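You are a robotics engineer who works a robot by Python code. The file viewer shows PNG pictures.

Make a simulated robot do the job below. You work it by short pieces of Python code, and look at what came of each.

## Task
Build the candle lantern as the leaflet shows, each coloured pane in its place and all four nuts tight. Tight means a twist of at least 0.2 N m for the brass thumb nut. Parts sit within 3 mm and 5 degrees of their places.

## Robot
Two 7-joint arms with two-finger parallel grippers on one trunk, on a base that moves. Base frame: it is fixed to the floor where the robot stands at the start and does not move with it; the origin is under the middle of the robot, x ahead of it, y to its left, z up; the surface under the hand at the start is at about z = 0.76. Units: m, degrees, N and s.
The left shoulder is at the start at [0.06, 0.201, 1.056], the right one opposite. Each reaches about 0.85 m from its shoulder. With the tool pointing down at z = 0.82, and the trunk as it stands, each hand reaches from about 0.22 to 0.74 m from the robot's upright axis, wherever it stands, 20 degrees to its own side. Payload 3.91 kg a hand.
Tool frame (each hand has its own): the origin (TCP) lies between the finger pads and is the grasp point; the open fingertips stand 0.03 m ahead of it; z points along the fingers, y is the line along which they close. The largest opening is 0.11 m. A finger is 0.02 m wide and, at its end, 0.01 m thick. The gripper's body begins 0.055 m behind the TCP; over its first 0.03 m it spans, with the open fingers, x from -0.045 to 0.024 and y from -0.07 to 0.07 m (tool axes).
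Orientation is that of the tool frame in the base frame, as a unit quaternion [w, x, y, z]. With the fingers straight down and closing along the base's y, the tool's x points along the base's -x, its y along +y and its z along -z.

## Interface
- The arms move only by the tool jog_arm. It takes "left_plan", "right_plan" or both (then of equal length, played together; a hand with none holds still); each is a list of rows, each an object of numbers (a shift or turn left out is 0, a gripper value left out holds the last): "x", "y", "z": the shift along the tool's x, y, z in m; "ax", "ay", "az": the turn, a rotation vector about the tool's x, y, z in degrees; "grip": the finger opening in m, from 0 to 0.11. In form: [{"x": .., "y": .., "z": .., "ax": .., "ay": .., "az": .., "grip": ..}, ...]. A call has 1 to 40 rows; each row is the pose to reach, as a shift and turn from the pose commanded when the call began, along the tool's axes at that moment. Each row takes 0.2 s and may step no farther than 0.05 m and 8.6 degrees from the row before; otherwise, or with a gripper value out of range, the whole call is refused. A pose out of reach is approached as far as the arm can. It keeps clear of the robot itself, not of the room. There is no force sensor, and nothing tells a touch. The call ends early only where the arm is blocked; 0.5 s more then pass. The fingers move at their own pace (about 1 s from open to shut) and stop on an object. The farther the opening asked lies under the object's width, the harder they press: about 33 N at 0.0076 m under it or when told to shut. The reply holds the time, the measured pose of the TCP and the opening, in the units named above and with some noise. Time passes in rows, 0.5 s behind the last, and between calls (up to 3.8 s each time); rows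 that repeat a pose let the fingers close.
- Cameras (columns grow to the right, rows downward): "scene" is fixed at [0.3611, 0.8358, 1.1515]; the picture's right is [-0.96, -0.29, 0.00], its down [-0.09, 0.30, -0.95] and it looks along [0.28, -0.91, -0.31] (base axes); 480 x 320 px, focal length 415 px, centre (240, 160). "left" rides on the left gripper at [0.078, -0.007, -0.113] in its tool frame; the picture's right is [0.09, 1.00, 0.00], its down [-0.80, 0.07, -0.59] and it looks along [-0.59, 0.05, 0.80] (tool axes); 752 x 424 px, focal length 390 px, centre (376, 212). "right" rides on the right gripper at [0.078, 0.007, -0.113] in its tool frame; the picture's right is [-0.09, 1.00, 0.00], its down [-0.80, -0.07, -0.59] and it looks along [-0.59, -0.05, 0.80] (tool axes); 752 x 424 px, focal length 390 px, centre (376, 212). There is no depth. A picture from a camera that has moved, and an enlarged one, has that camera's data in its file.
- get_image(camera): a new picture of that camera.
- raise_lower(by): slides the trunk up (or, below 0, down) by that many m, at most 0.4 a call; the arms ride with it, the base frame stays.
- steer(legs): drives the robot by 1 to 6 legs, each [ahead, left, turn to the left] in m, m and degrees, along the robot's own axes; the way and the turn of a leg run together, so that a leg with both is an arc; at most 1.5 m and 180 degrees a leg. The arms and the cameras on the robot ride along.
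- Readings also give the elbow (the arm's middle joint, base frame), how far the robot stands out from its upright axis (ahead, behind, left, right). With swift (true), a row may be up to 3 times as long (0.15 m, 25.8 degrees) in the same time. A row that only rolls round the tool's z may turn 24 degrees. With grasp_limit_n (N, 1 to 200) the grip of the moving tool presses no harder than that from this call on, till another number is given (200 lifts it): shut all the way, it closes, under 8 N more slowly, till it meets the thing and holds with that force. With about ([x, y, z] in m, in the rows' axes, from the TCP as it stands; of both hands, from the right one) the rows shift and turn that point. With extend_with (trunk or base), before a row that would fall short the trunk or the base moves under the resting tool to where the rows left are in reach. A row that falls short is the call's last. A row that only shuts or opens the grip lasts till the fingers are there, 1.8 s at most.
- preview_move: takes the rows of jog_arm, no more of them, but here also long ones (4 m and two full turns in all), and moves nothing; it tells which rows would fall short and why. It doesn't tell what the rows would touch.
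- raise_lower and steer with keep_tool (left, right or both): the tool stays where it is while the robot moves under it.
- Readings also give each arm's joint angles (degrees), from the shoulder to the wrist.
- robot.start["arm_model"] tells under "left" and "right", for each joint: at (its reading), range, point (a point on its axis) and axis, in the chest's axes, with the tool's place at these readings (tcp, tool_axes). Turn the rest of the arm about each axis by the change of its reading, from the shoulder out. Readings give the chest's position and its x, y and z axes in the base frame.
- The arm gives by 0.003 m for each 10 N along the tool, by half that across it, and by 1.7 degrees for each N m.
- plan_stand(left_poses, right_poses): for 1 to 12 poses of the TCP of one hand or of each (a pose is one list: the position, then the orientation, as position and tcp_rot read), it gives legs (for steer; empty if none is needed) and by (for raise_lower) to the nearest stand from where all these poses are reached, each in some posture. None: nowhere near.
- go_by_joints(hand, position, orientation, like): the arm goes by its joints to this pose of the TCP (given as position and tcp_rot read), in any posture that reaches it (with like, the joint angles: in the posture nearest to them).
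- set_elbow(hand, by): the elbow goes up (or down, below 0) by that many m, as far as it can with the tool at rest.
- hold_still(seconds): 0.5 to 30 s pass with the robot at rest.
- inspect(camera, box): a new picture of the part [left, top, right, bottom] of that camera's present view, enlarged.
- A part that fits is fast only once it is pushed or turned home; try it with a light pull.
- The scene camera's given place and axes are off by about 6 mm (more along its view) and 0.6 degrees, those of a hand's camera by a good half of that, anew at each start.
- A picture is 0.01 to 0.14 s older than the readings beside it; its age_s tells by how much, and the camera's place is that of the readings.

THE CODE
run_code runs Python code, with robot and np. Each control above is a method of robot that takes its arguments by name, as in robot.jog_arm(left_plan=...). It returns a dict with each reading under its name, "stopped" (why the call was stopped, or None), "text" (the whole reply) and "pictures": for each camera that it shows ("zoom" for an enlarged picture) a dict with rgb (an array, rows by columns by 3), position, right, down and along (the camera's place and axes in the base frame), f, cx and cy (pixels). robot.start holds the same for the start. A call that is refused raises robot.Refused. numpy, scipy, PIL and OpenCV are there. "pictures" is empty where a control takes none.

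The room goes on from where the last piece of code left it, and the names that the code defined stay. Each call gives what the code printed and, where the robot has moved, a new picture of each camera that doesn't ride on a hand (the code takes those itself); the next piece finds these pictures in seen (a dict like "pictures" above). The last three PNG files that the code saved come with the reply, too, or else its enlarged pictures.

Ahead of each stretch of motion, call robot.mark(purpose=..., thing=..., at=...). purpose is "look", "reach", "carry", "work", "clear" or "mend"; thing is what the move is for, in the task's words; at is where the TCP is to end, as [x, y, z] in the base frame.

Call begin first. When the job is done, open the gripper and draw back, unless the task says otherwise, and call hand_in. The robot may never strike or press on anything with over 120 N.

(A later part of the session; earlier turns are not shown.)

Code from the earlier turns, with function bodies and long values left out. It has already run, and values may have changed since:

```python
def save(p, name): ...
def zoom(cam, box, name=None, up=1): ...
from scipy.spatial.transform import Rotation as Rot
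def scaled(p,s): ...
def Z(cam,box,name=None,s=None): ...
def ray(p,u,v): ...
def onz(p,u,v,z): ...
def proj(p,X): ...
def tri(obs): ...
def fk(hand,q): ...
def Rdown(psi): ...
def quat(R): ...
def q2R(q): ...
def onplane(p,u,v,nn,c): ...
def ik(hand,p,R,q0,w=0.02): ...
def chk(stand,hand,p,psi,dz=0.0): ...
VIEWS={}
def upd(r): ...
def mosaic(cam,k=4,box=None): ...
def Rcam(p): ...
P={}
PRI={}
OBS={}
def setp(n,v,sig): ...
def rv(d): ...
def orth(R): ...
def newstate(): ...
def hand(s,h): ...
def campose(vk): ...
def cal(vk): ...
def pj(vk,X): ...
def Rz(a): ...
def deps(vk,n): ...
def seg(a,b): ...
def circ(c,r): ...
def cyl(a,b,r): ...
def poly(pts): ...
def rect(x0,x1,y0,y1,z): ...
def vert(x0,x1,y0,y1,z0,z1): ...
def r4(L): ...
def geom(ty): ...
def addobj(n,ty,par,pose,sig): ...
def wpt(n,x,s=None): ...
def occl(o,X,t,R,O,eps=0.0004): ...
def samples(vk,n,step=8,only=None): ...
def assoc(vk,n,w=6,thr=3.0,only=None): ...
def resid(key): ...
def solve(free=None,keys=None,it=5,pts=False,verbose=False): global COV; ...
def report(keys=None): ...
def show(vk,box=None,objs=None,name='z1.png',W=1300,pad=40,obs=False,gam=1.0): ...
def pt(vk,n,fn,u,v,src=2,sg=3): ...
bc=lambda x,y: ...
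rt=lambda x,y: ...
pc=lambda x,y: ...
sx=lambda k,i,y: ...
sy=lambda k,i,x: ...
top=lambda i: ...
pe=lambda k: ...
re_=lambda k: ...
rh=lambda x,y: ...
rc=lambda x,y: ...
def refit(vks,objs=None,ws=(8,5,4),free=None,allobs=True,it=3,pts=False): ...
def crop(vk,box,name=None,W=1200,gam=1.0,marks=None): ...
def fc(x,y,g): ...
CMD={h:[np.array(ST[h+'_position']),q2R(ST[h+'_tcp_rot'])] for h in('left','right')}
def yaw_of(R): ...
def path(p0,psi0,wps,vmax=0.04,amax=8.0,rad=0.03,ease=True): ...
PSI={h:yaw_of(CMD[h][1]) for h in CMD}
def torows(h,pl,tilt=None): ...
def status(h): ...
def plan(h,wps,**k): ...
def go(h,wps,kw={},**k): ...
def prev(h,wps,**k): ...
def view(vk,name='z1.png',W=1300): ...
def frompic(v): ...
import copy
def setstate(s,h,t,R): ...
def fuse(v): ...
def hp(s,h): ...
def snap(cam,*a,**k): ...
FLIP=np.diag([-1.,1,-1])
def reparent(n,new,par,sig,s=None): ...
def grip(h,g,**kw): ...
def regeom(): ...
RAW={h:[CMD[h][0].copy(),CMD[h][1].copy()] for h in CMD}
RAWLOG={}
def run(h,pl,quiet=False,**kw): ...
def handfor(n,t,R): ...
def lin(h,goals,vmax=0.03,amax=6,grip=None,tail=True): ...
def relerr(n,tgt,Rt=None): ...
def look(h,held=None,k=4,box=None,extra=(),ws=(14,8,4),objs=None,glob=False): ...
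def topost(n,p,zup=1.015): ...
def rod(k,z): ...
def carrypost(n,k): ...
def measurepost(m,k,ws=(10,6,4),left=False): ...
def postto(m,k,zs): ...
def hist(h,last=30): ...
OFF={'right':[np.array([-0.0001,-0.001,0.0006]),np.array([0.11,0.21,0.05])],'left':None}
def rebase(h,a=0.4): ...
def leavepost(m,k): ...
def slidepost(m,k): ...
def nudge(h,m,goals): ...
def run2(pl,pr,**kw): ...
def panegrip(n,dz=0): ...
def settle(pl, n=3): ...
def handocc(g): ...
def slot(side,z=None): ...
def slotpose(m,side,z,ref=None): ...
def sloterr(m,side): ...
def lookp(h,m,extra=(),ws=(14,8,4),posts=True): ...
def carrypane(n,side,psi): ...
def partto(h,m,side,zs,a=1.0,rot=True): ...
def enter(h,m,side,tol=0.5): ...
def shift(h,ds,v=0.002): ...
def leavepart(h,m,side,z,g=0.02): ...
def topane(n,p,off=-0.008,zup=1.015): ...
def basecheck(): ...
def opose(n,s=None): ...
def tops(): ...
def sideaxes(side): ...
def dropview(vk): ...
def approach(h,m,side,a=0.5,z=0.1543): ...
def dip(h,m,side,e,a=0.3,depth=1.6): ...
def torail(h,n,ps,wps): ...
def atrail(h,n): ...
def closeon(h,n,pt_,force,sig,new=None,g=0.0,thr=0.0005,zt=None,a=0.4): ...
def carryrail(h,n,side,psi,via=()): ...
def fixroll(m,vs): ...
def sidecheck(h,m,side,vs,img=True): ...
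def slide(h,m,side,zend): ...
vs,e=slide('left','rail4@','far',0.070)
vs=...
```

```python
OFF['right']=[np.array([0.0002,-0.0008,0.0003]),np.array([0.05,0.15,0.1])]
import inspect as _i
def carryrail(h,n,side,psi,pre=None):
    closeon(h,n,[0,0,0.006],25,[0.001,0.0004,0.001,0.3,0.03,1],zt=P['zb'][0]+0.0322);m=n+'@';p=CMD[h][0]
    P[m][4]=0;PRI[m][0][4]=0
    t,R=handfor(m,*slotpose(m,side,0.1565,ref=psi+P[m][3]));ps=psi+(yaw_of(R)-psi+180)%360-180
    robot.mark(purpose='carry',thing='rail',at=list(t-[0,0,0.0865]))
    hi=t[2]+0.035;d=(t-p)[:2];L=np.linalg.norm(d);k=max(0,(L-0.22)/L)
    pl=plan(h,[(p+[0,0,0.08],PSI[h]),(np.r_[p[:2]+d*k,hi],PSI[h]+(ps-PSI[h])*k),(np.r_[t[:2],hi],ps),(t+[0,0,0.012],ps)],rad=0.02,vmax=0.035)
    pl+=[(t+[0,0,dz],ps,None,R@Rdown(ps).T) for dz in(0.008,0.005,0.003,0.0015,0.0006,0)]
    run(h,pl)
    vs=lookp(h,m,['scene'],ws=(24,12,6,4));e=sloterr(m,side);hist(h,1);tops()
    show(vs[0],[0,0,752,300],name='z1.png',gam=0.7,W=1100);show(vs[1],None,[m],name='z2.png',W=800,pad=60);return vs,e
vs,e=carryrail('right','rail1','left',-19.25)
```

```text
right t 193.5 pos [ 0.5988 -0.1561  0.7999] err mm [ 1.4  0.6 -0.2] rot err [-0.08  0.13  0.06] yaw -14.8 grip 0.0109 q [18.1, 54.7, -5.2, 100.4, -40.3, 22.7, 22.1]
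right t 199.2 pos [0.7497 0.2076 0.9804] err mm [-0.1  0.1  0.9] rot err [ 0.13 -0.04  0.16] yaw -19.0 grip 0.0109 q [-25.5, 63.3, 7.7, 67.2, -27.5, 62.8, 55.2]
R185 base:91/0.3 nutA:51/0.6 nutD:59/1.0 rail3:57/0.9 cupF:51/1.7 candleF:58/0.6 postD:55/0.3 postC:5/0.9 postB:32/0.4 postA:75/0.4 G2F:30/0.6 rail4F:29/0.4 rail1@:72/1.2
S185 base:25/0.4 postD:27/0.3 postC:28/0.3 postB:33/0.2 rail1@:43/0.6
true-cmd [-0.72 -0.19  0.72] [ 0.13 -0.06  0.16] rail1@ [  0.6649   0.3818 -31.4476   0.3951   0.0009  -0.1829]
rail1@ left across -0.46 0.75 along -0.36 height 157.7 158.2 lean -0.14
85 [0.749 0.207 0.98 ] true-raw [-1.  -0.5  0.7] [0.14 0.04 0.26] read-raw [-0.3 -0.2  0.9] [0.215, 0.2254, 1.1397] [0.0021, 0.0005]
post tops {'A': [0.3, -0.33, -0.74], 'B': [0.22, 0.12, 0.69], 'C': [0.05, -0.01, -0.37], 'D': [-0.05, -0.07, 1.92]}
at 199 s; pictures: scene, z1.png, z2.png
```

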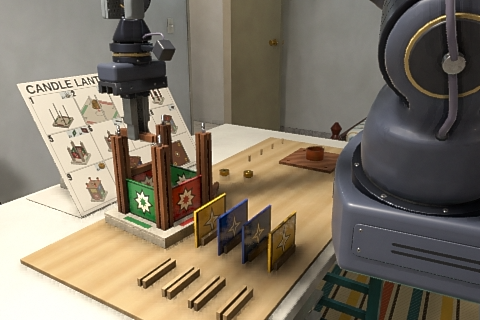

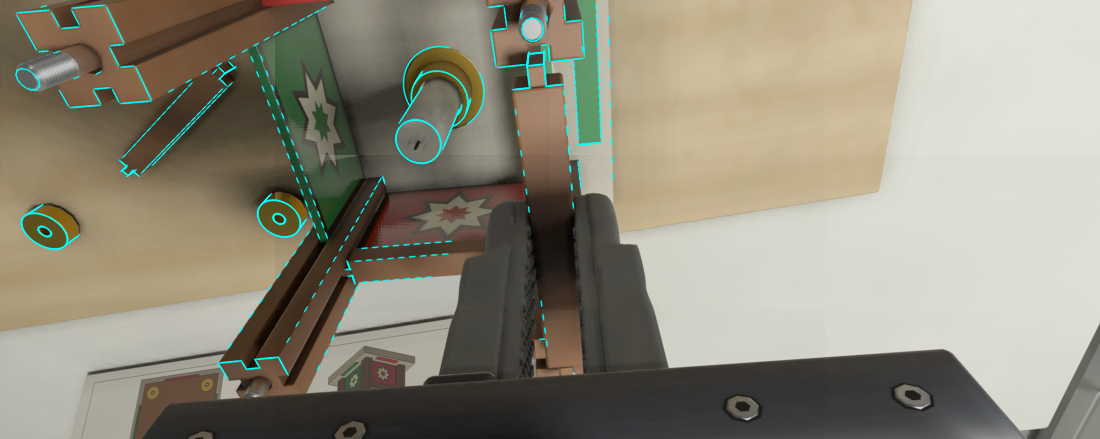

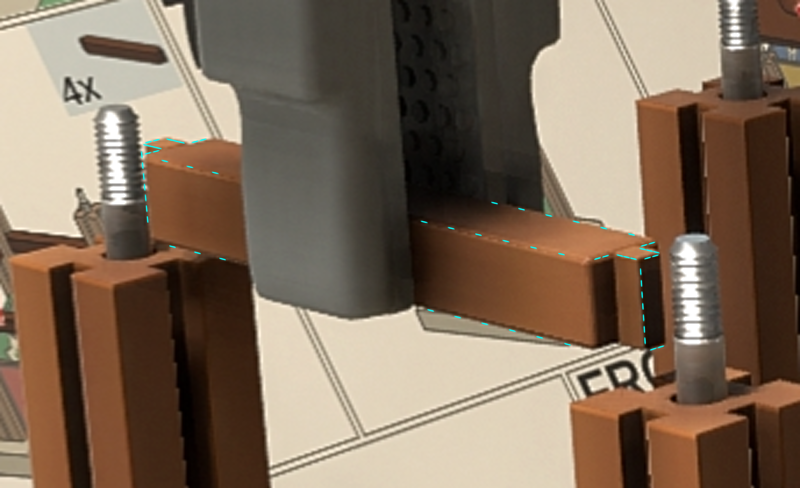

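```python
show(vs[0],[335,20,405,75],['rail1@','postB'],'z1.png',W=900,gam=0.7);show(vs[0],[345,170,425,265],['rail1@','postC'],'z2.png',W=1000,gam=0.5)
I,T,U,u,nn=OBS[(vs[0],'rail1@')];r=resid((vs[0],'rail1@'))*1.5
for i in sorted(set(I)): print(i,np.round(r[I==i],1))
```

```text
0 [-3.  -3.1 -2.9  1.7  1.4 -0.4 -0.5 -0.8]
1 [1.3 0.8 0.2 0.9 0.8 0.9]
2 [1.2 1.3 1.3 1.3]
3 [-0.2 -0.5 -0.5 -0.9]
4 [-2.7 -2.7 -2.9 -2.8]
5 [1.5 1.7 2.2 1.7 1.5]
6 [-0.6 -1.9 -3.3  2.2  2.8]
13 [ 1.4  0.9  0.5 -0.1  0.6  0.5]
14 [ 0.7  0.2 -0.6 -0.8 -0.9 -1.  -1.  -1.1 -1.2 -1.2 -1.3 -1.4 -1.7]
15 [-1.2 -0.4  0.   0.5  0.9  1.2  1.5  1.9  2.2  2.5  2.9  0.6  0.6]
18 [-2.4 -2.5 -2.6 -2.8]
at 199 s; pictures: z1.png, z2.png
```

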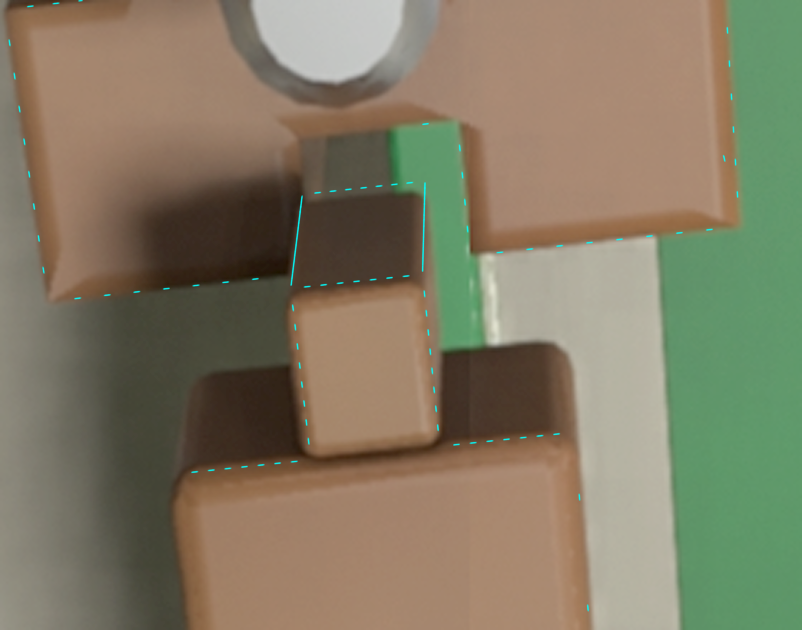

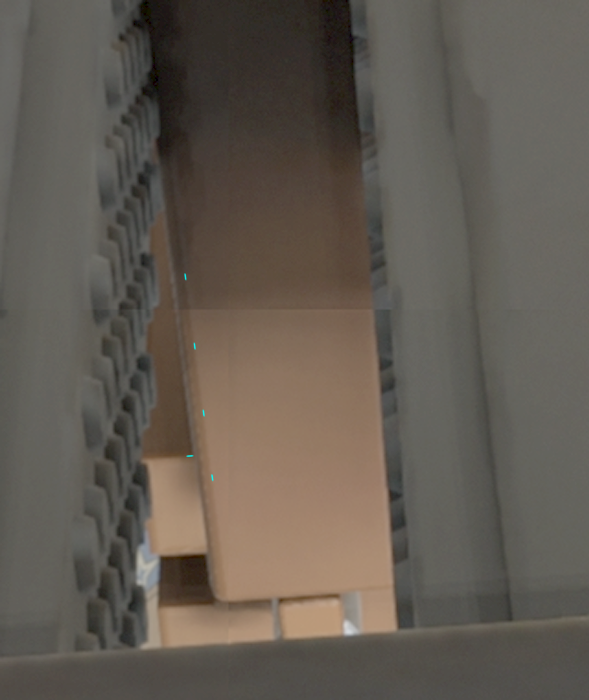

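```python
m='rail1@';PRI[m][0][[1,3]]=[0.00025,0.18];PRI[m][1][[1,3]]=[0.00003,0.02];P[m][[1,3]]=[0.00025,0.18]
solve(free=[m],keys=[(vk,m) for vk in vs]);print(P[m]);sloterr(m,'left')
vs,e=approach('right',m,'left',a=0.5)
if max(abs(e[0]),abs(e[1]))<0.9 and abs(e[2])<1.2:
    vs,e=dip('right',m,'left',e,a=0.5);e,d=sidecheck('right',m,'left',vs)
```

```text
[ 0.0006  0.0003 -0.0315  0.19   -0.0011 -0.0723]
rail1@ left across -0.42 0.46 along -0.41 height 157.8 158.1 lean -0.14
right t 200.2 pos [0.749  0.2081 0.9771] err mm [-0.5  0.9  0.5] rot err [-0.03 -0.07 -0.04] yaw -19.6 grip 0.0109 q [-25.6, 63.7, 7.5, 67.2, -27.4, 62.5, 55.7]
R186 base:90/0.5 nutA:51/0.6 nutD:59/0.9 rail3:55/0.8 cupF:51/1.5 candleF:58/0.9 postD:47/0.4 postC:4/1.1 postB:31/0.4 postA:79/0.6 G2F:30/0.6 R1F:5/1.0 rail4F:27/0.8 rail1@:66/1.3
true-cmd [-0.96  1.16  0.57] [ 0.06 -0.12  0.06] rail1@ [  0.5242   0.25   -31.5178   0.2017   0.0008   0.0993]
rail1@ left across 0.78 0.88 along -1.35 height 154.9 154.8 lean -0.10
86 [0.749 0.208 0.977] true-raw [-1.3  0.5  1.1] [ 0.16 -0.03  0.24] read-raw [-0.9  0.3  1. ] [0.215, 0.2255, 1.1397] [0.0021, 0.0006]
at 200 s; pictures: scene, z1.png
```

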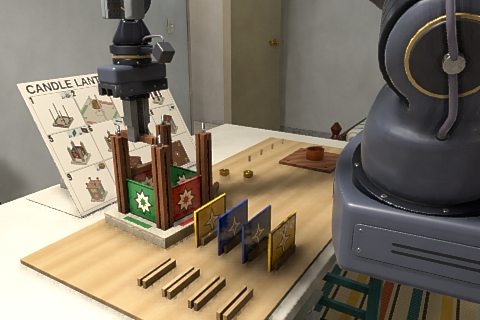

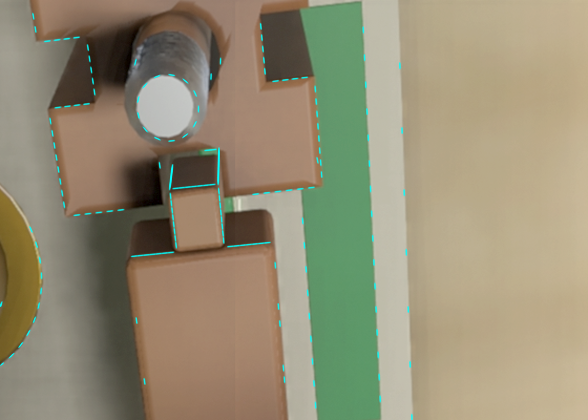

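```python
BAD=set()
def rebase(h,a=0.4):
    s=newstate();t,R=hand(s,h);t0,R0=RAW[h]
    cur=np.r_[t-t0,Rot.from_matrix(R@R0.T).as_rotvec(degrees=True)]
    if a<1:
        acc=np.r_[OFF[h][0],OFF[h][1]]*0.5;W=0.5
        seen_=set(v.get('s') for v in VIEWS.values() if v['cam']==h)
        for k in RAWLOG:
            if k in seen_ and k not in BAD:
                tk,Rk=hand(k,h);a0,B0_=RAWLOG[k][h];ang=np.degrees(Rot.from_matrix(Rk@R.T).magnitude())
                w=np.exp(-0.5*(np.linalg.norm(tk-t)/0.08)**2-0.5*(ang/20)**2)*(1 if np.linalg.norm(tk-t)<0.02 else 0.5)
                acc+=w*np.r_[tk-a0,Rot.from_matrix(Rk@B0_.T).as_rotvec(degrees=True)];W+=w
        cur=a*cur+(1-a)*acc/W
    CMD[h]=[t0+cur[:3],rv(cur[3:])@R0];PSI[h]=PSI[h]+(yaw_of(CMD[h][1])-PSI[h]+180)%360-180
BAD|={17,51,52,40}
vs,e=approach('right',m,'left',a=0.55,z=0.1539)
if max(abs(e[0]),abs(e[1]))<0.8 and abs(e[2])<1.1:
    vs,e=dip('right',m,'left',e,a=0.5);e,d=sidecheck('right',m,'left',vs)
```

```text
right t 201.0 pos [0.7511 0.2063 0.975 ] err mm [ 1.5 -0.9 -1.2] rot err [ 0.01 -0.02  0.1 ] yaw -19.5 grip 0.0109 q [-25.4, 63.9, 7.5, 67.0, -27.4, 62.4, 55.5]
R187 base:84/0.4 nutA:51/0.6 nutD:58/1.0 rail3:60/0.9 cupF:52/1.8 candleF:59/0.9 postD:47/0.5 postC:5/1.1 postB:33/0.2 postA:75/0.5 G2F:30/0.5 R1F:2/1.1 rail4F:27/0.9 rail1@:73/1.4
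true-cmd [ 0.2  -0.1  -0.24] [0.14 0.04 0.09] rail1@ [  0.5038   0.2655 -31.515    0.2046   0.0002   0.1513]
rail1@ left across -0.01 0.14 along 0.13 height 153.8 153.6 lean -0.12
87 [0.75  0.207 0.976] true-raw [-0.9  0.1  0.7] [0.28 0.04 0.32] read-raw [ 0.4 -0.6 -0.3] [0.215, 0.2254, 1.1397] [0.0021, 0.0006]
right t 201.9 pos [0.7493 0.2059 0.9724] err mm [-0.3 -1.3 -1.3] rot err [0.05 0.14 0.11] yaw -19.5 grip 0.0109 q [-25.4, 64.0, 7.4, 67.2, -27.5, 62.1, 55.6]
R188 base:84/0.5 nutA:51/0.6 nutD:59/1.0 rail3:59/0.7 cupF:52/1.6 candleF:59/0.8 postD:40/0.3 postC:4/0.6 postB:35/0.5 postA:74/0.6 G2F:30/0.6 R1F:4/1.1 rail4F:27/0.9 rail1@:62/1.4
true-cmd [-0.52 -0.15 -0.46] [0.13 0.13 0.08] rail1@ [  0.4562   0.2769 -31.5358   0.2069   0.0008   0.2787]
rail1@ left across -0.32 -0.18 along -0.60 height 151.2 150.7 lean -0.08
88 [0.749 0.207 0.973] true-raw [-1.4 -0.1  0.3] [0.36 0.17 0.36] read-raw [-1.2 -1.2 -0.6] [0.215, 0.2254, 1.1397] [0.0021, 0.0006]
in-hand change [ 0.2   0.04 -0.12 -0.01 -0.01 -0.4 ]
rail1@ left across -0.27 -0.14 along -0.40 height 150.7 150.9 lean -0.07
at 202 s; pictures: scene, z1.png, z2.png
```

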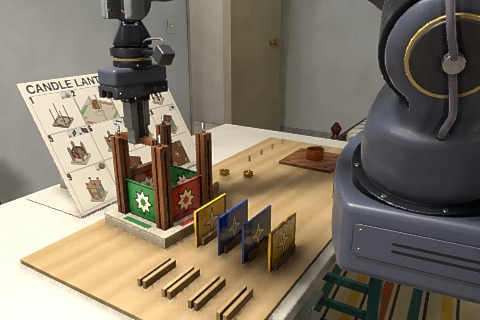

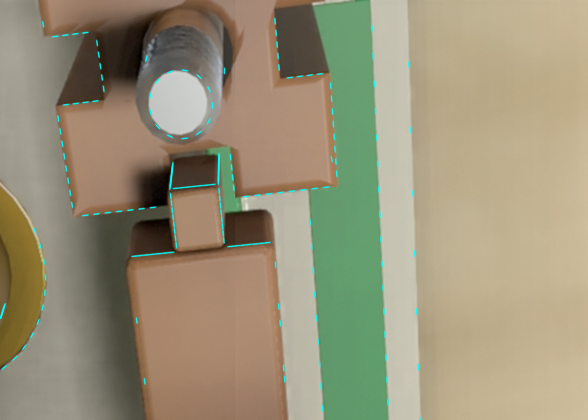

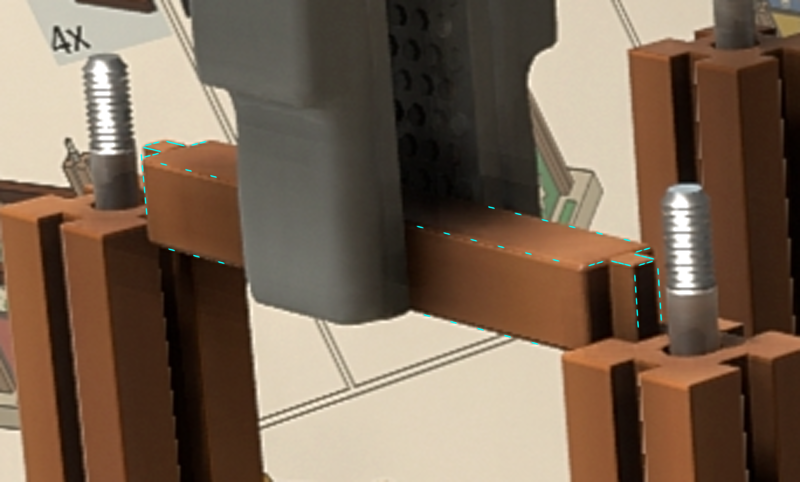

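```python
vs,e=slide('right',m,'left',0.070)
if max(e[3],e[4])<71.0:
    p=leavepart('right',m,'left',0.07,g=0.028);t=opose('rail2')[0];ps=P['rail2'][3]
    pl=torail('right','rail2',ps,[([*p[:2],1.015],PSI['right']),([0.58,-0.08,1.015],25),([*t[:2],0.90],ps)])
    r=robot.preview_move(right_plan=torows('right',pl));print(r['text'],len(pl))
    if 'every row is in reach' in r['text']: run('right',pl);vs=atrail('right','rail2')
else: show(vs[0],[0,0,752,300],name='z2.png',gam=0.7,W=800)
```

```text
right t 204.5 pos [0.7514 0.2067 0.8913] err mm [ 1.9 -0.5 -0.5] rot err [-0.03 -0.   -0.11] yaw -19.6 grip 0.0109 q [-23.5, 72.2, 6.0, 66.7, -29.7, 54.2, 56.7]
R189 base:29/0.6 nutD:14/0.8 rail3:54/1.2 cupF:25/3.0 candleF:58/1.0 postD:9/1.3 postB:71/0.8 postA:14/1.3 G2F:30/0.6 R1F:25/2.1 rail1@:4/0.9
true-cmd [ 0.64 -0.39  0.48] [-0.07 -0.07 -0.08] rail1@ [  0.5654   0.2893 -31.5871   0.2091  -0.0071   0.0384]
rail1@ left across -0.17 -0.15 along 0.60 height 70.0 69.9 lean 0.05
89 [0.75  0.207 0.892] true-raw [-0.7 -0.1  1. ] [0.2  0.04 0.22] read-raw [ 0.6 -0.2 -0. ] [0.2157, 0.2235, 1.1402] [0.0021, 0.0006]
every row is in reach 29
right t 212.0 pos [ 0.3553 -0.3613  0.8016] err mm [-1.7  1.9  0.5] rot err [ 0.    0.   -0.23] yaw 72.6 grip 0.0282 q [71.3, 42.9, 7.6, 100.7, -36.8, 22.0, -115.7]
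R191 roof:28/0.2 rail2:91/1.3
hand corr [ 0.3097 -1.3041  1.215  -0.0238 -0.051   0.1175] true-cmd [-1.38 -0.12  1.62] [-0.   -0.01 -0.05]
rail in hand [  0.5218  -1.2755 -34.8202] 0.04915823034534128
91 [ 0.356 -0.363  0.803] true-raw [ 0.2 -1.5  0.2] [0.27 0.09 0.26] read-raw [-0.1  0.5 -0.9] [0.2141, 0.2226, 1.1402] [0.001, -0.001]
at 212 s; pictures: scene, z1.png
```

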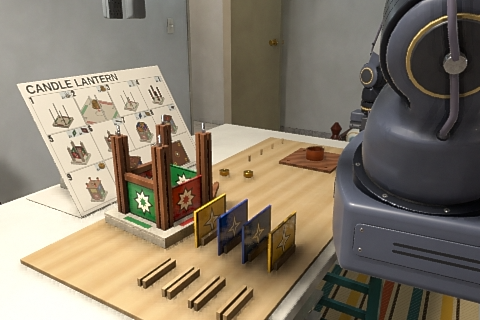

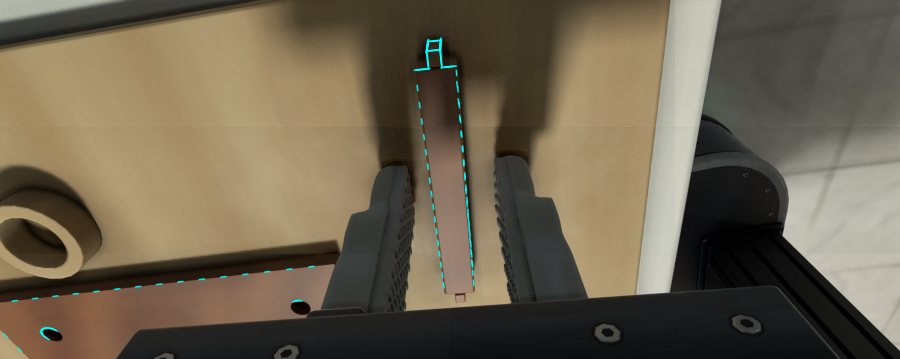

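```python
INH={'right':(0.00026,0.19),'left':(0.00005,0.2)}
def carryrail(h,n,side,psi,pre=None):
    closeon(h,n,[0,0,0.006],25,[0.001,0.00004,0.001,0.03,0.03,0.5],zt=P['zb'][0]+0.0324,a=0.7);m=n+'@';p=CMD[h][0]
    P[m][1]=INH[h][0];P[m][3]=np.round(P[m][3]/180)*180+INH[h][1];P[m][4]=0;PRI[m][0][:]=P[m]
    t,R=handfor(m,*slotpose(m,side,0.1565,ref=psi+P[m][3]));ps=psi+(yaw_of(R)-psi+180)%360-180
    robot.mark(purpose='carry',thing='rail',at=list(t-[0,0,0.0865]))
    hi=t[2]+0.035;d=(t-p)[:2];L=np.linalg.norm(d);k=max(0,(L-0.22)/L)
    pl=plan(h,[(p+[0,0,0.08],PSI[h]),(np.r_[p[:2]+d*k,hi],PSI[h]+(ps-PSI[h])*k),(np.r_[t[:2],hi],ps),(t+[0,0,0.012],ps)],rad=0.02,vmax=0.035)
    pl+=[(t+[0,0,dz],ps,None,R@Rdown(ps).T) for dz in(0.008,0.005,0.003,0.0015,0.0006,0)]
    r=robot.preview_move(**{h+'_plan':torows(h,pl[:40])});assert 'every row is in reach' in r['text'],r['text']
    run(h,pl)
    vs=lookp(h,m,['scene'],ws=(24,12,6,4));e=sloterr(m,side);hist(h,1);tops()
    show(vs[0],[0,0,752,300],name='z1.png',gam=0.7,W=1100);show(vs[1],None,[m],name='z2.png',W=800,pad=60);return vs,e
vs,e=carryrail('right','rail2','near',70.75);m='rail2@'
```

```text
right t 213.3 pos [ 0.3577 -0.362   0.7999] err mm [ 0.8  1.6 -0.4] rot err [-0.29  0.05 -0.  ] yaw 72.8 grip 0.0114 q [70.6, 43.3, 7.0, 100.5, -37.2, 21.5, -114.9]
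right t 220.2 pos [0.6821 0.1737 0.9776] err mm [ 1.7  1.1 -2.1] rot err [-0.28 -0.2   0.01] yaw 70.6 grip 0.0114 q [-14.8, 54.8, 21.6, 88.1, -42.5, 58.5, -21.3]
R193 base:91/0.3 Y1:37/0.1 B1:40/0.2 B2:44/0.4 Y2:47/0.2 cupF:65/0.6 candleF:56/1.0 postD:67/0.3 postC:51/0.5 postB:6/1.2 postA:29/0.2 R1F:1/0.7 rail4F:51/0.7 rail1F:27/2.1 rail2@:71/1.1
S193 base:26/0.4 postD:30/0.4 postB:35/0.2 postA:27/0.4 rail2@:43/0.8
true-cmd [ 1.44  0.5  -1.56] [-0.29 -0.04 -0.04] rail2@ [  0.806    0.2363 -32.4882   0.2094   0.0014  -0.268 ]
rail2@ near across -1.27 -1.31 along 1.01 height 154.8 154.9 lean 0.14
93 [0.682 0.173 0.978] true-raw [-0.3 -0.3  0.3] [-0.05  0.06  0.2 ] read-raw [ 0.   0.3 -0.2] [0.216, 0.2249, 1.1399] [0.0019, 0.0003]
post tops {'A': [0.32, -0.22, -0.65], 'B': [0.21, 0.25, 0.85], 'C': [0.41, -0.32, -1.29], 'D': [-0.08, -0.05, 2.12]}
at 220 s; pictures: scene, z1.png, z2.png
```

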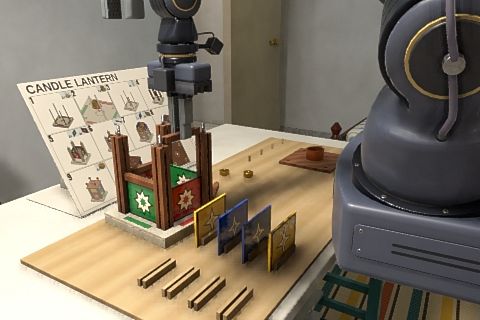

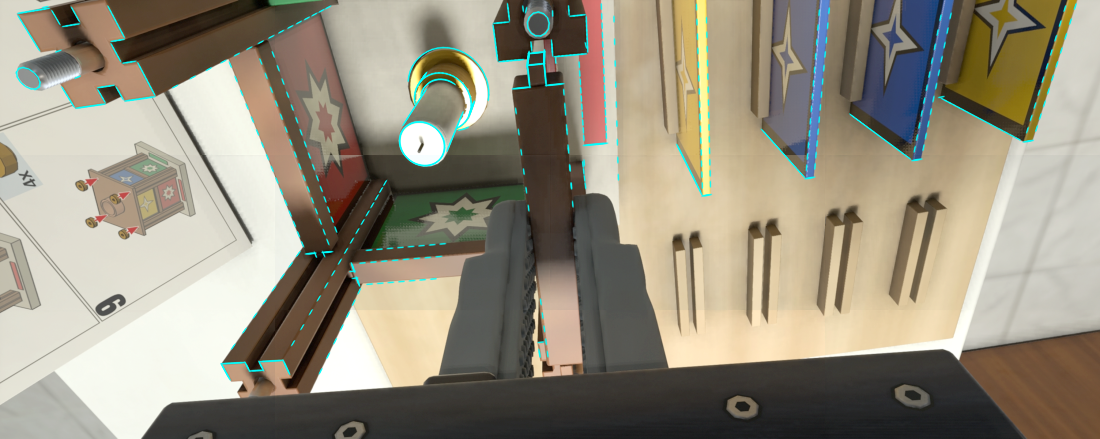

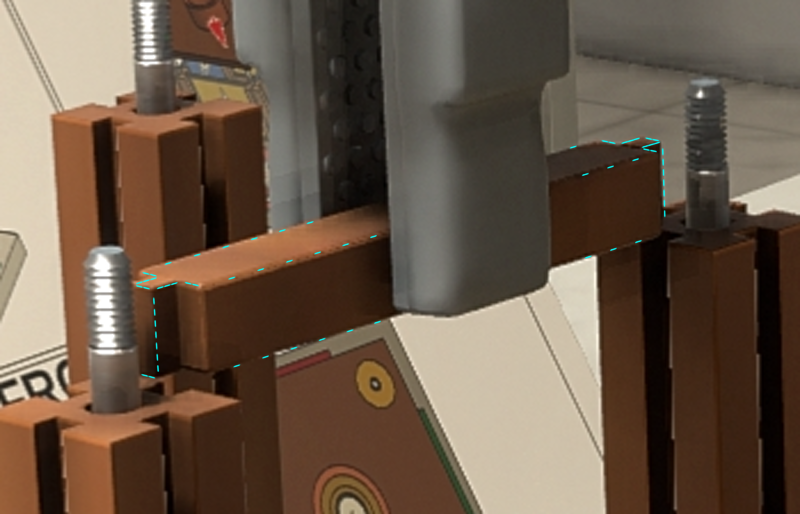

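```python
def torows(h,pl,tilt=None):
    p0,R0=CMD[h];Rr=RAW[h][1];rows=[]
    for i,e in enumerate(pl):
        p,psi,g=e[:3];R=(e[3] if len(e)>3 else np.eye(3))@Rdown(psi)
        d=Rr.T@(np.asarray(p)-p0);a=Rot.from_matrix(R0.T@R).as_rotvec(degrees=True)
        row=dict(x=float(d[0]),y=float(d[1]),z=float(d[2]),ax=float(a[0]),ay=float(a[1]),az=float(a[2]))
        if g is not None: row['grip']=float(g)
        rows.append(row)
    return rows
def lineup(h,m,side,e,tol=0.7):
    if max(abs(e[0]),abs(e[1]))>tol or abs(e[2])>1.0 or e[3]>156.5:
        vs,e=approach(h,m,side,a=0.5,z=0.154)
    if max(abs(e[0]),abs(e[1]))<=tol and abs(e[2])<=1.0:
        vs,e=dip(h,m,side,e,a=0.45);e,d=sidecheck(h,m,side,vs)
    return e
e=lineup('right',m,'near',e)
```

```text
right t 221.1 pos [0.6809 0.1733 0.9759] err mm [ 0.6  0.7 -1.4] rot err [-0.03 -0.29  0.03] yaw 70.6 grip 0.0114 q [-14.8, 54.6, 21.5, 88.5, -42.6, 58.2, -21.1]
R194 base:91/0.3 Y1:37/0.1 B1:41/0.2 B2:44/0.4 Y2:48/0.2 cupF:65/0.7 candleF:53/1.1 postD:74/0.4 postC:48/0.4 postB:4/0.6 postA:28/0.3 G2F:3/0.1 rail4F:50/0.7 rail1F:27/1.9 rail2@:70/1.1
true-cmd [-0.18  0.13 -0.07] [-0.06 -0.14 -0.03] rail2@ [  0.8173   0.245  -32.4802   0.2154   0.0018  -0.2919]
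rail2@ near across 0.16 0.16 along 0.03 height 153.9 153.9 lean 0.15
94 [0.68  0.173 0.977] true-raw [-0.4 -0.4  0.3] [-0.05 -0.03  0.15] read-raw [ 0.4  0.2 -1. ] [0.216, 0.2249, 1.1399] [0.0019, 0.0004]
right t 222.0 pos [0.6795 0.1742 0.9735] err mm [-0.9  1.6 -1.2] rot err [ 0.02 -0.13  0.06] yaw 70.6 grip 0.0114 q [-14.8, 55.0, 21.4, 88.5, -42.8, 57.9, -21.0]
R195 base:93/0.3 Y1:37/0.1 B1:41/0.2 B2:44/0.3 Y2:48/0.2 cupF:65/0.7 candleF:54/1.0 postD:72/0.4 postC:43/0.3 postB:4/0.4 postA:29/0.4 G2F:2/0.2 rail4F:52/0.7 rail1F:28/2.0 rail2@:62/1.3
true-cmd [ 0.01  0.48 -0.4 ] [-0.02 -0.13  0.01] rail2@ [  0.7965   0.2572 -32.4733   0.2195   0.0013  -0.2596]
rail2@ near across 0.08 0.12 along 0.42 height 151.0 151.0 lean 0.13
95 [0.68  0.173 0.974] true-raw [-0.2 -0.1 -0. ] [-0.03 -0.08  0.16] read-raw [-1.1  1.1 -0.8] [0.216, 0.2249, 1.1399] [0.0019, 0.0004]
in-hand change [ 0.06  0.01 -0.03  0.   -0.    0.06]
rail2@ near across 0.08 0.13 along 0.48 height 151.0 150.9 lean 0.13
at 222 s; pictures: scene, z1.png, z2.png
```

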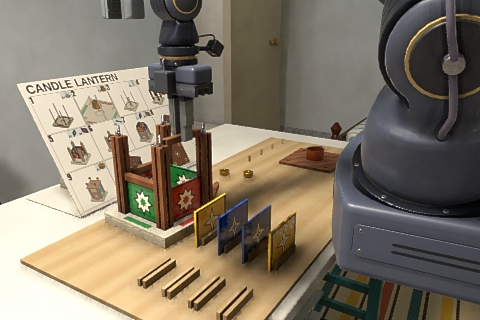

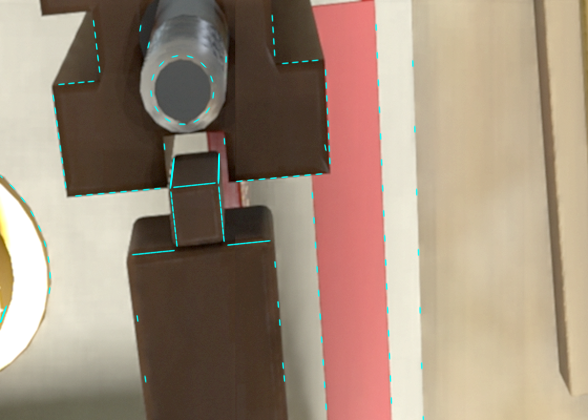

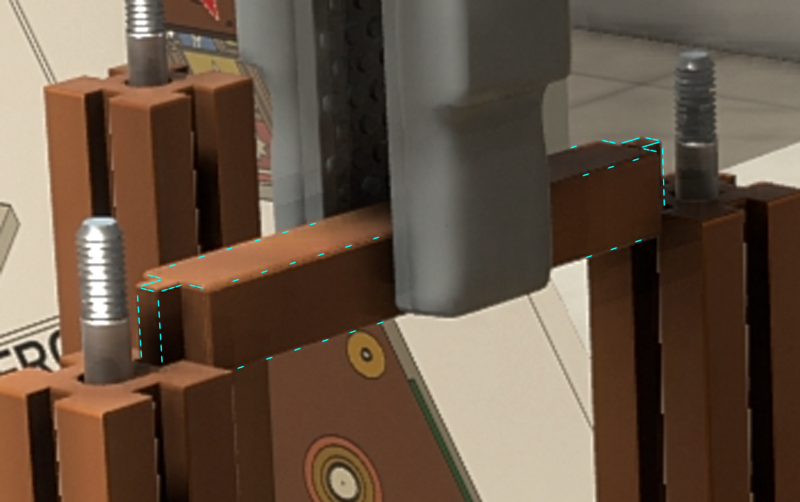

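```python
vs,e=slide('right',m,'near',0.070)
if max(e[3],e[4])<71.0:
    p=leavepart('right',m,'near',0.07,g=0.028);t=opose('rail3')[0];ps=P['rail3'][3]+180
    pl=torail('right','rail3',ps,[([*p[:2],1.015],PSI['right']),([*t[:2],1.015],ps)])
    r=robot.preview_move(right_plan=torows('right',pl));print(r['text'],len(pl))
    if 'every row is in reach' in r['text']: run('right',pl);vs=atrail('right','rail3')
else: show(vs[0],[0,0,752,300],name='z2.png',gam=0.7,W=800)
```

```text
right t 224.7 pos [0.6802 0.1719 0.8939] err mm [-0.1 -0.5  1.2] rot err [-0.16 -0.17  0.07] yaw 70.6 grip 0.0114 q [-14.5, 63.8, 16.5, 88.5, -47.4, 48.5, -18.3]
R196 base:24/0.7 Y1:2/0.4 B1:36/0.5 B2:48/0.5 Y2:59/0.8 cupF:42/0.8 candleF:67/0.9 postD:15/0.9 postC:7/0.4 postA:53/1.1 G2F:25/0.6 rail4F:47/0.8 rail2@:5/3.3
true-cmd [0.37 0.15 0.64] [-0.12  0.02  0.04] rail2@ [  0.8234   0.2517 -32.4903   0.217    0.0014  -0.2352]
rail2@ near across -0.35 -0.29 along 0.03 height 70.1 70.0 lean 0.03
96 [0.681 0.173 0.893] true-raw [ 0.2 -0.2  0.9] [-0.12  0.03  0.19] read-raw [-0.3 -0.9  1.4] [0.216, 0.225, 1.14] [0.0019, 0.0004]
every row is in reach 18
right t 229.2 pos [0.6876 0.0057 0.8016] err mm [-0.3 -0.4  0.5] rot err [ 0.23  0.11 -0.06] yaw 102.5 grip 0.028 q [9.5, 67.2, 15.5, 89.0, -59.9, 40.4, -62.8]
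R198 base:2/2.9 nutD:91/1.1 rail3:96/1.7
hand corr [ 0.724   0.2499 -0.8176  0.0398 -0.074  -0.0033] true-cmd [ 0.59 -0.35 -0.25] [ 0.28  0.03 -0.09]
rail in hand [  0.3142   0.5242 -32.9532] 0.08495999035699242
98 [0.688 0.006 0.801] true-raw [ 0.4 -0.7 -0. ] [0.28 0.04 0.07] read-raw [-0.5 -0.8  0.8] [0.2161, 0.2244, 1.1397] [0.002, -0.0001]
at 229 s; pictures: scene, z1.png
```

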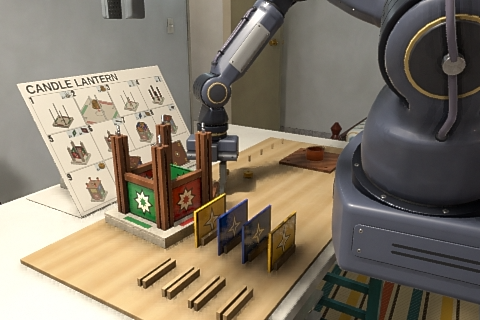

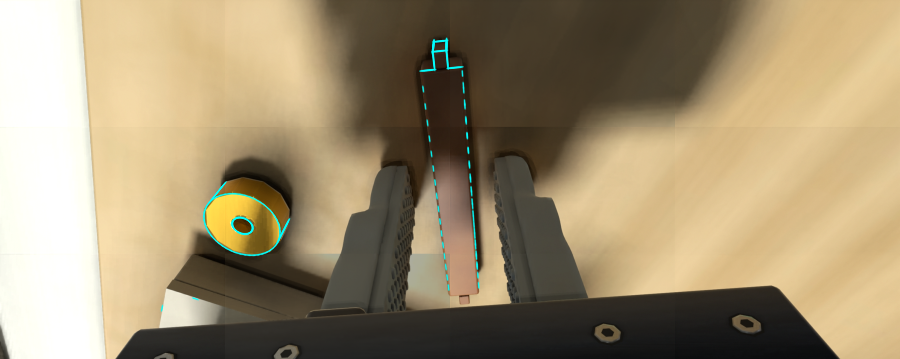

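```python
vs,e=carryrail('right','rail3','right',160.75);m='rail3@'
```

```text
right t 231.0 pos [0.6884 0.0063 0.8006] err mm [0.4 0.6 0.3] rot err [-0.11  0.14  0.03] yaw 102.5 grip 0.011 q [9.5, 67.4, 15.4, 88.9, -59.8, 40.5, -62.9]
right t 235.6 pos [0.713  0.1035 0.9782] err mm [-1.3  0.5 -1.5] rot err [-0.15  0.1   0.03] yaw 160.5 grip 0.011 q [2.6, 57.5, 36.8, 84.8, -54.9, 67.3, -114.8]
R200 base:102/0.5 Y2:20/0.7 nutB:33/1.1 cupF:74/1.2 candleF:56/0.9 postD:31/0.3 postC:69/0.7 postB:52/0.5 postA:5/0.5 rail4F:12/0.8 rail1F:48/1.6 rail2F:23/2.7 rail3@:71/0.9
S200 base:34/0.7 postD:27/0.3 postA:34/0.3 rail3@:49/0.8
true-cmd [-0.15 -0.37  0.65] [-0.18 -0.05  0.05] rail3@ [   0.3239    0.2338  -32.8022 -179.814     0.0054    0.5135]
rail3@ right across -0.77 -0.43 along 0.11 height 156.5 157.0 lean 0.16
100 [0.714 0.103 0.98 ] true-raw [ 0.2 -1.1  0.7] [0.07 0.01 0.12] read-raw [-0.9 -0.3 -1.5] [0.2159, 0.2234, 1.1402] [0.002, 0.0001]
post tops {'A': [0.14, 0.05, -0.62], 'B': [0.07, -0.08, 3.17], 'C': [0.38, -0.31, -1.04], 'D': [-0.06, -0.04, 2.19]}
at 236 s; pictures: scene, z1.png, z2.png
```

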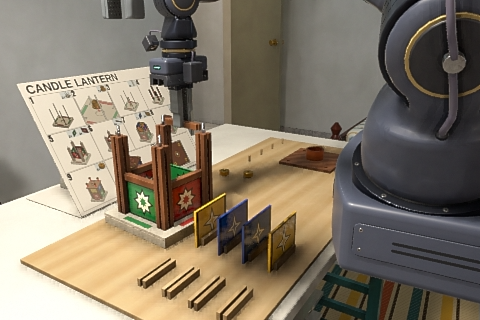

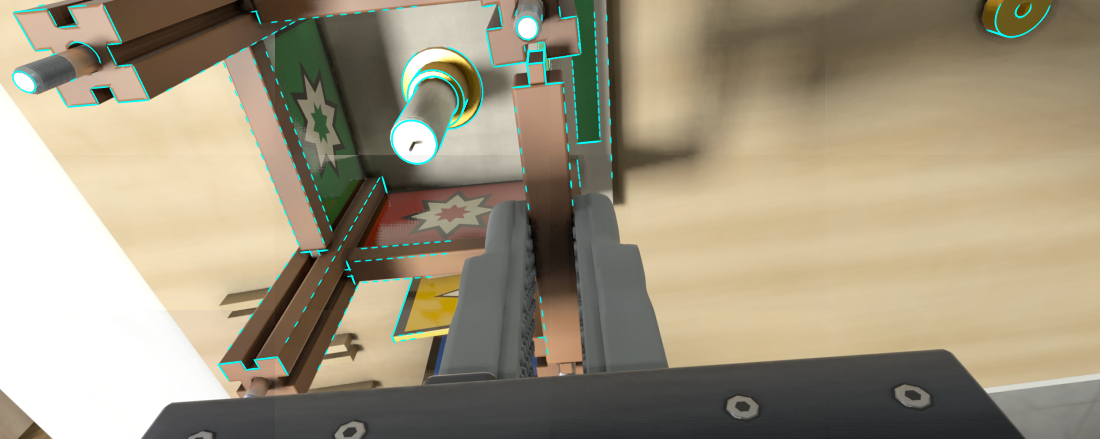

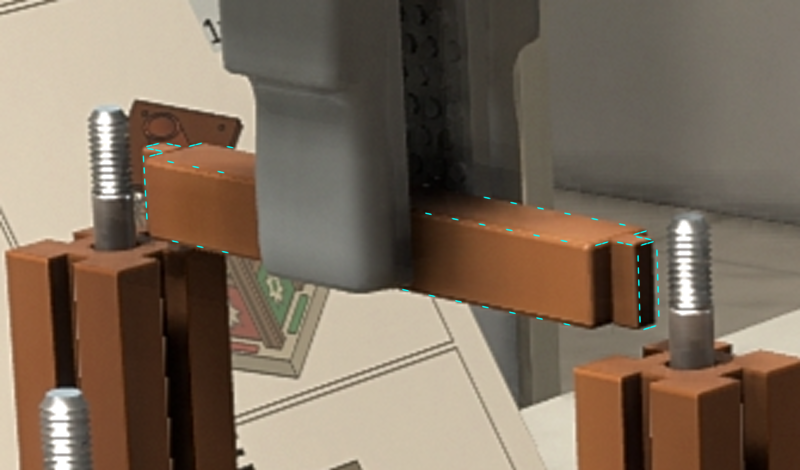

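```python
e=lineup('right',m,'right',e)
```

```text
right t 236.9 pos [0.7143 0.1044 0.9766] err mm [-0.1  1.3 -1. ] rot err [ 0.13 -0.07  0.19] yaw 160.5 grip 0.011 q [2.9, 57.9, 36.8, 84.6, -54.8, 66.9, -115.1]
R201 base:99/0.5 Y2:19/0.7 nutB:31/0.9 cupF:75/1.4 candleF:56/1.1 postD:33/0.4 postC:71/1.3 postB:48/0.5 postA:4/0.4 rail4F:14/0.7 rail1F:48/0.8 rail2F:24/2.6 rail3@:69/1.0
true-cmd [ 0.02  0.19 -0.21] [ 0.2  -0.11  0.23] rail3@ [   0.3471    0.2509  -32.8085 -179.8313    0.0043    0.4802]
rail3@ right across 0.16 0.47 along -0.04 height 153.8 153.8 lean -0.23
101 [0.714 0.103 0.977] true-raw [ 0.3 -0.9  0.4] [ 0.27 -0.08  0.35] read-raw [ 0.2  0.3 -0.4] [0.2159, 0.2235, 1.1402] [0.002, 0.0001]
right t 238.3 pos [0.7153 0.1037 0.9749] err mm [ 0.9  0.6 -0.1] rot err [ 0.16  0.08 -0.31] yaw 160.1 grip 0.011 q [2.8, 58.1, 36.6, 84.3, -54.7, 66.9, -114.8]
R202 base:101/0.4 Y2:18/0.6 nutB:30/1.0 cupF:76/1.4 candleF:59/0.9 postD:33/0.3 postC:75/0.5 postB:40/0.4 postA:5/0.4 rail4F:14/1.0 rail1F:48/1.5 rail2F:21/3.1 rail3@:56/0.9
true-cmd [1.12 0.15 0.54] [ 0.18  0.03 -0.27] rail3@ [   0.3517    0.2579  -32.8127 -179.8414    0.0034    0.4751]
rail3@ right across 0.81 0.38 along 0.95 height 152.0 151.9 lean -0.16
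102 [0.715 0.103 0.976] true-raw [ 1.4 -0.8  1. ] [ 0.39 -0.01  0.  ] read-raw [ 1.2 -0.3  0.4] [0.2159, 0.2234, 1.1402] [0.002, 0.0001]
in-hand change [ 0.09  0.02 -0.46 -0.02 -0.   -0.  ]
rail3@ right across 0.81 0.35 along 0.85 height 151.5 151.4 lean -0.17
at 238 s; pictures: scene, z1.png, z2.png
```

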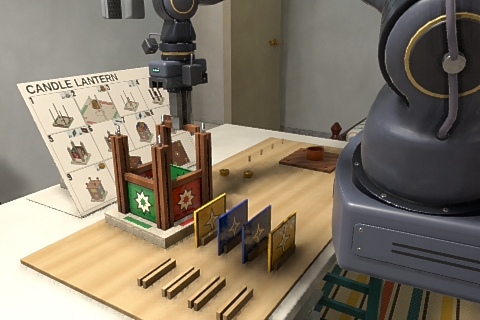

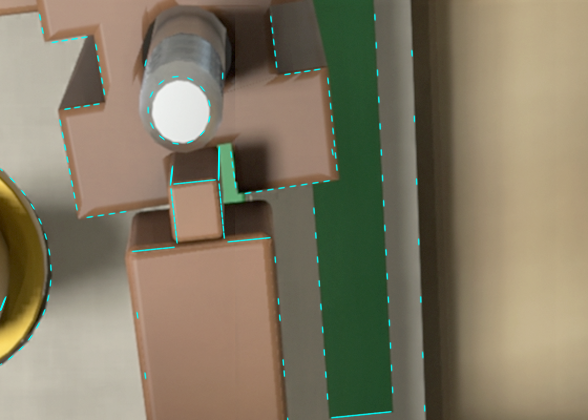

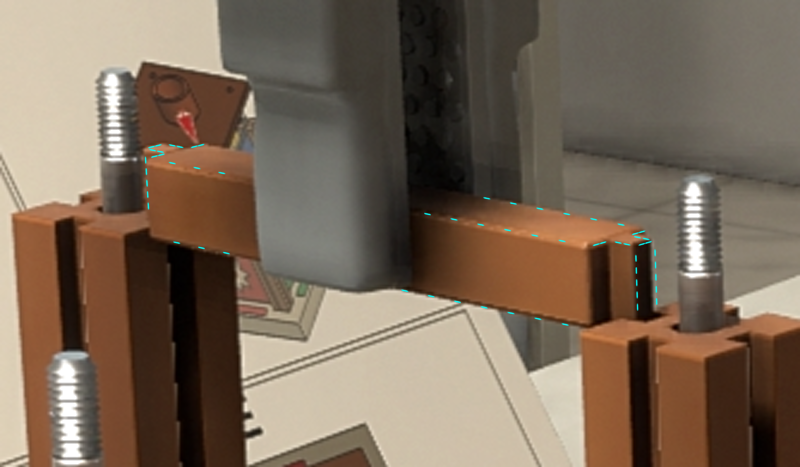

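```python
partto('right',m,'right',[(0.1505,0.0015),(0.145,0.003)],0.5)
vs=lookp('right',m,ws=(10,6,4),posts=False);e,d=sidecheck('right',m,'right',vs);dropview(vs[0])
if max(e[3],e[4])<146.2:
    partto('right',m,'right',[(0.082,0.014),(0.073,0.005),(0.0694,0.002)],0.4)
    vs=lookp('right',m,ws=(12,6,4),posts=False);dropview(vs[0]);e=sloterr(m,'right');hist('right',1);show(vs[0],[0,0,752,300],name='z1.png',gam=0.7,W=800)
```

```text
right t 239.2 pos [0.7141 0.1037 0.9691] err mm [-0.4  0.6  0. ] rot err [-0.19  0.02  0.26] yaw 160.7 grip 0.011 q [2.6, 58.6, 36.1, 84.7, -55.5, 66.3, -114.6]
R203 base:91/0.6 Y2:19/0.9 nutB:38/0.9 cupF:75/1.2 candleF:56/0.9 postD:34/0.3 postC:69/0.7 postB:29/0.2 postA:3/0.7 rail4F:16/1.1 rail1F:49/1.2 rail2F:24/2.8 rail3@:43/1.3
true-cmd [ 0.07 -0.31  0.32] [-0.28 -0.04  0.19] rail3@ [   0.3746    0.2576  -33.0167 -179.8447    0.0019    0.5267]
in-hand change [-0.04 -0.03  0.04  0.01  0.    0.05]
rail3@ right across -0.55 -0.20 along 0.36 height 145.4 145.8 lean 0.26
right t 241.6 pos [0.7143 0.1045 0.8927] err mm [-0.2  1.5 -0.5] rot err [ 0.09 -0.24  0.07] yaw 160.5 grip 0.011 q [3.9, 66.4, 32.3, 84.5, -61.2, 58.9, -112.3]
R204 base:25/0.8 cupF:40/1.2 candleF:62/1.1 postD:57/1.7 postC:12/1.2 postB:7/0.9 rail4F:41/0.8 rail1F:48/0.6 rail3@:1/0.3
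true-cmd [0.41 0.15 0.87] [ 0.04 -0.13  0.26] rail3@ [   0.3775    0.2534  -33.0167 -179.847     0.0031    0.5159]
rail3@ right across -0.01 0.55 along 0.42 height 70.2 70.3 lean -0.08
104 [0.715 0.103 0.894] true-raw [ 1.2 -0.9  1.8] [ 0.15 -0.16  0.47] read-raw [0.7 0.4 0.4] [0.2157, 0.2235, 1.1402] [0.0018, 0.0002]
at 242 s; pictures: scene, z2.png, z1.png
```

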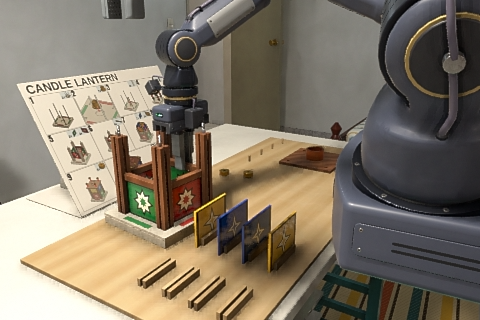

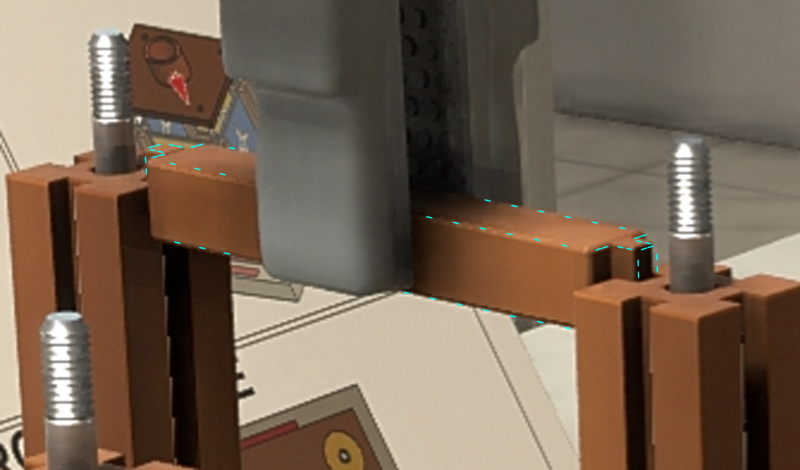

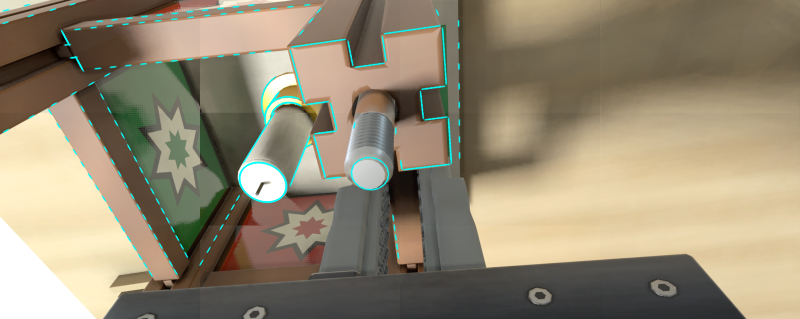

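```python
rf=opose('roof')[0];p=CMD['right'][0]
pr=plan('right',[([*p[:2],1.02],PSI['right']),([0.62,-0.08,1.02],125,0.072),([*rf[:2],0.96],P['roof'][3]+90),([*rf[:2],0.90],P['roof'][3]+90)],rad=0.03)
print(len(pr),robot.preview_move(right_plan=torows('right',pr))['text'])
for n in('Y1','B1'):
    ps=P[n][3]-180;g=wpt(n,[0,0,0.0697+0.012])
    pl=plan('left',[([0.54,0.30,1.02],ps),(g+[0,0,0.1],ps),(g,ps)])
    print(n,len(pl),robot.preview_move(left_plan=torows('left',pl))['text'])
Sn=Z('scene',[320,120,480,300],'z1.png',2)
```

```text
18 every row is in reach
Y1 13 every row is in reach
B1 12 every row is in reach
at 242 s; pictures: scene, z1.png
```

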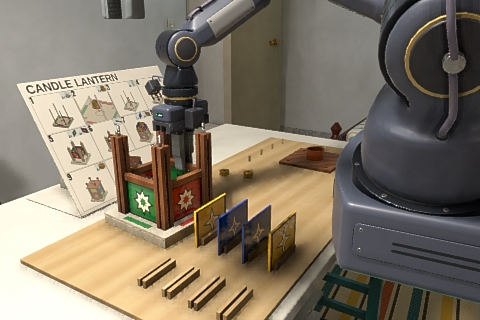

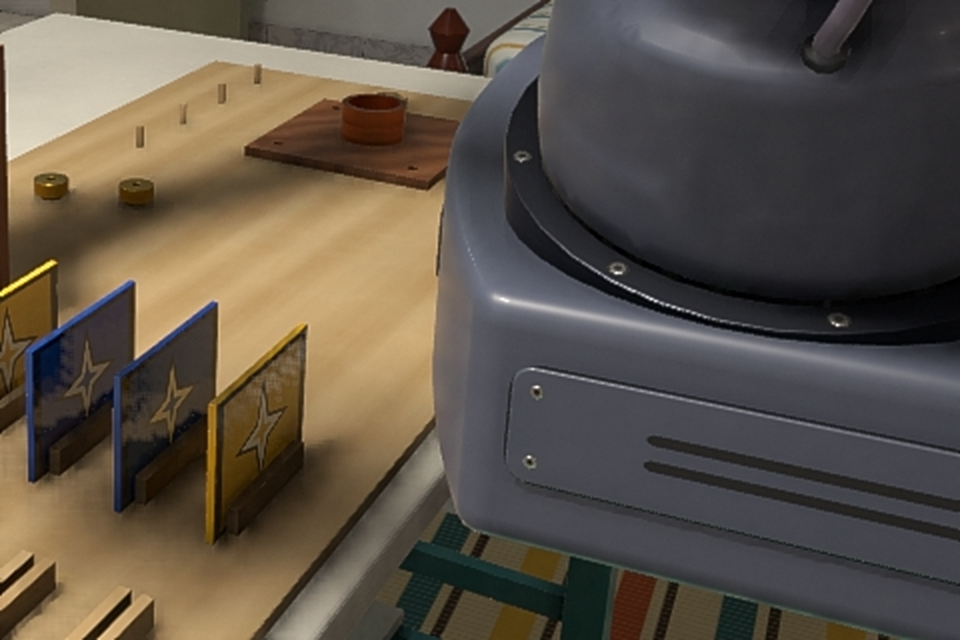

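```python
p=leavepart('right',m,'right',0.07,g=0.026)
n='Y1';ps=P[n][3]-180;g=wpt(n,[0,0,0.0697+0.012]);robot.mark(purpose='reach',thing='yellow pane',at=list(g))
pl=plan('left',[([0.54,0.30,1.02],ps,0.02),(g+[0,0,0.1],ps),(g+[0,0,0.012],ps)],vmax=0.032)+[(g+[0,0,dz],ps,None) for dz in(0.006,0.002,0)]
run2(pl,pr)
def atpane(n):
    vs=look('left',ws=(30,16,8,4));s=newstate();print('pane in hand',(hand(s,'left')[1]@FLIP).T@(wpt(n,[0,0,0.06])-hand(s,'left')[0])*1000,(P[n][3]-yaw_of(hand(s,'left')[1])+90)%180-90);hist('left',1)
    show(vs[0],[0,0,752,300],name='z1.png',W=900);return vs
vs=atpane(n)
vr=look('right',ws=(20,10,5,4));refit(vr,['roof'],free=['roof','sh_roof',hp(newstate(),'right')],ws=(4,4));print(P['roof'],P['sh_roof']);show(vr[0],[0,0,752,300],name='z2.png',W=1100)
```

```text
left t 246.4 pos [0.481  0.2296 0.8492] err mm [ 0.5 -1.2 -0.4] rot err [0.09 0.07 0.3 ] yaw -103.8 grip 0.0203 q [-43.0, 60.2, -13.3, 131.8, -85.7, 4.8, 26.3]
right t 246.4 pos [ 0.501  -0.3004  0.8984] err mm [ 0.6 -2.2 -1.6] rot err [ 0.09  0.07 -0.33] yaw 75.1 grip 0.0718 q [54.1, 34.4, 17.4, 102.2, -42.1, 38.7, -92.8]
L206 Y1:82/0.3 B1:61/0.4 B2:80/0.5 Y2:39/0.8 postA:3/0.3
hand corr [ 0.9075 -0.0671  0.2209 -0.0772  0.0275 -0.0837] true-cmd [ 0.63 -0.69  0.4 ] [-0.02  0.09  0.15]
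pane in hand [ -0.5259  -0.7689 -22.1026] -0.14662007915637787
106 [0.481 0.23  0.85 ] true-raw [0.  0.6 0.1] [-0.05  0.23  0.23] read-raw [-0.1  0.1 -0.7] [0.2172, 0.2219, 1.1388] [0.0013, -0.0016]
R206 roof:181/0.2
hand corr [ 0.5526  0.3321 -0.0876 -0.0444  0.0237  0.0214] true-cmd [ 1.22 -2.14 -1.04] [ 0.11  0.06 -0.25]
[  0.5004  -0.2982   0.     -14.5317   0.       0.    ] [0.075  0.0079 0.055  0.0039 0.025  0.0198 0.0359]
at 246 s; pictures: scene, z1.png, z2.png
```

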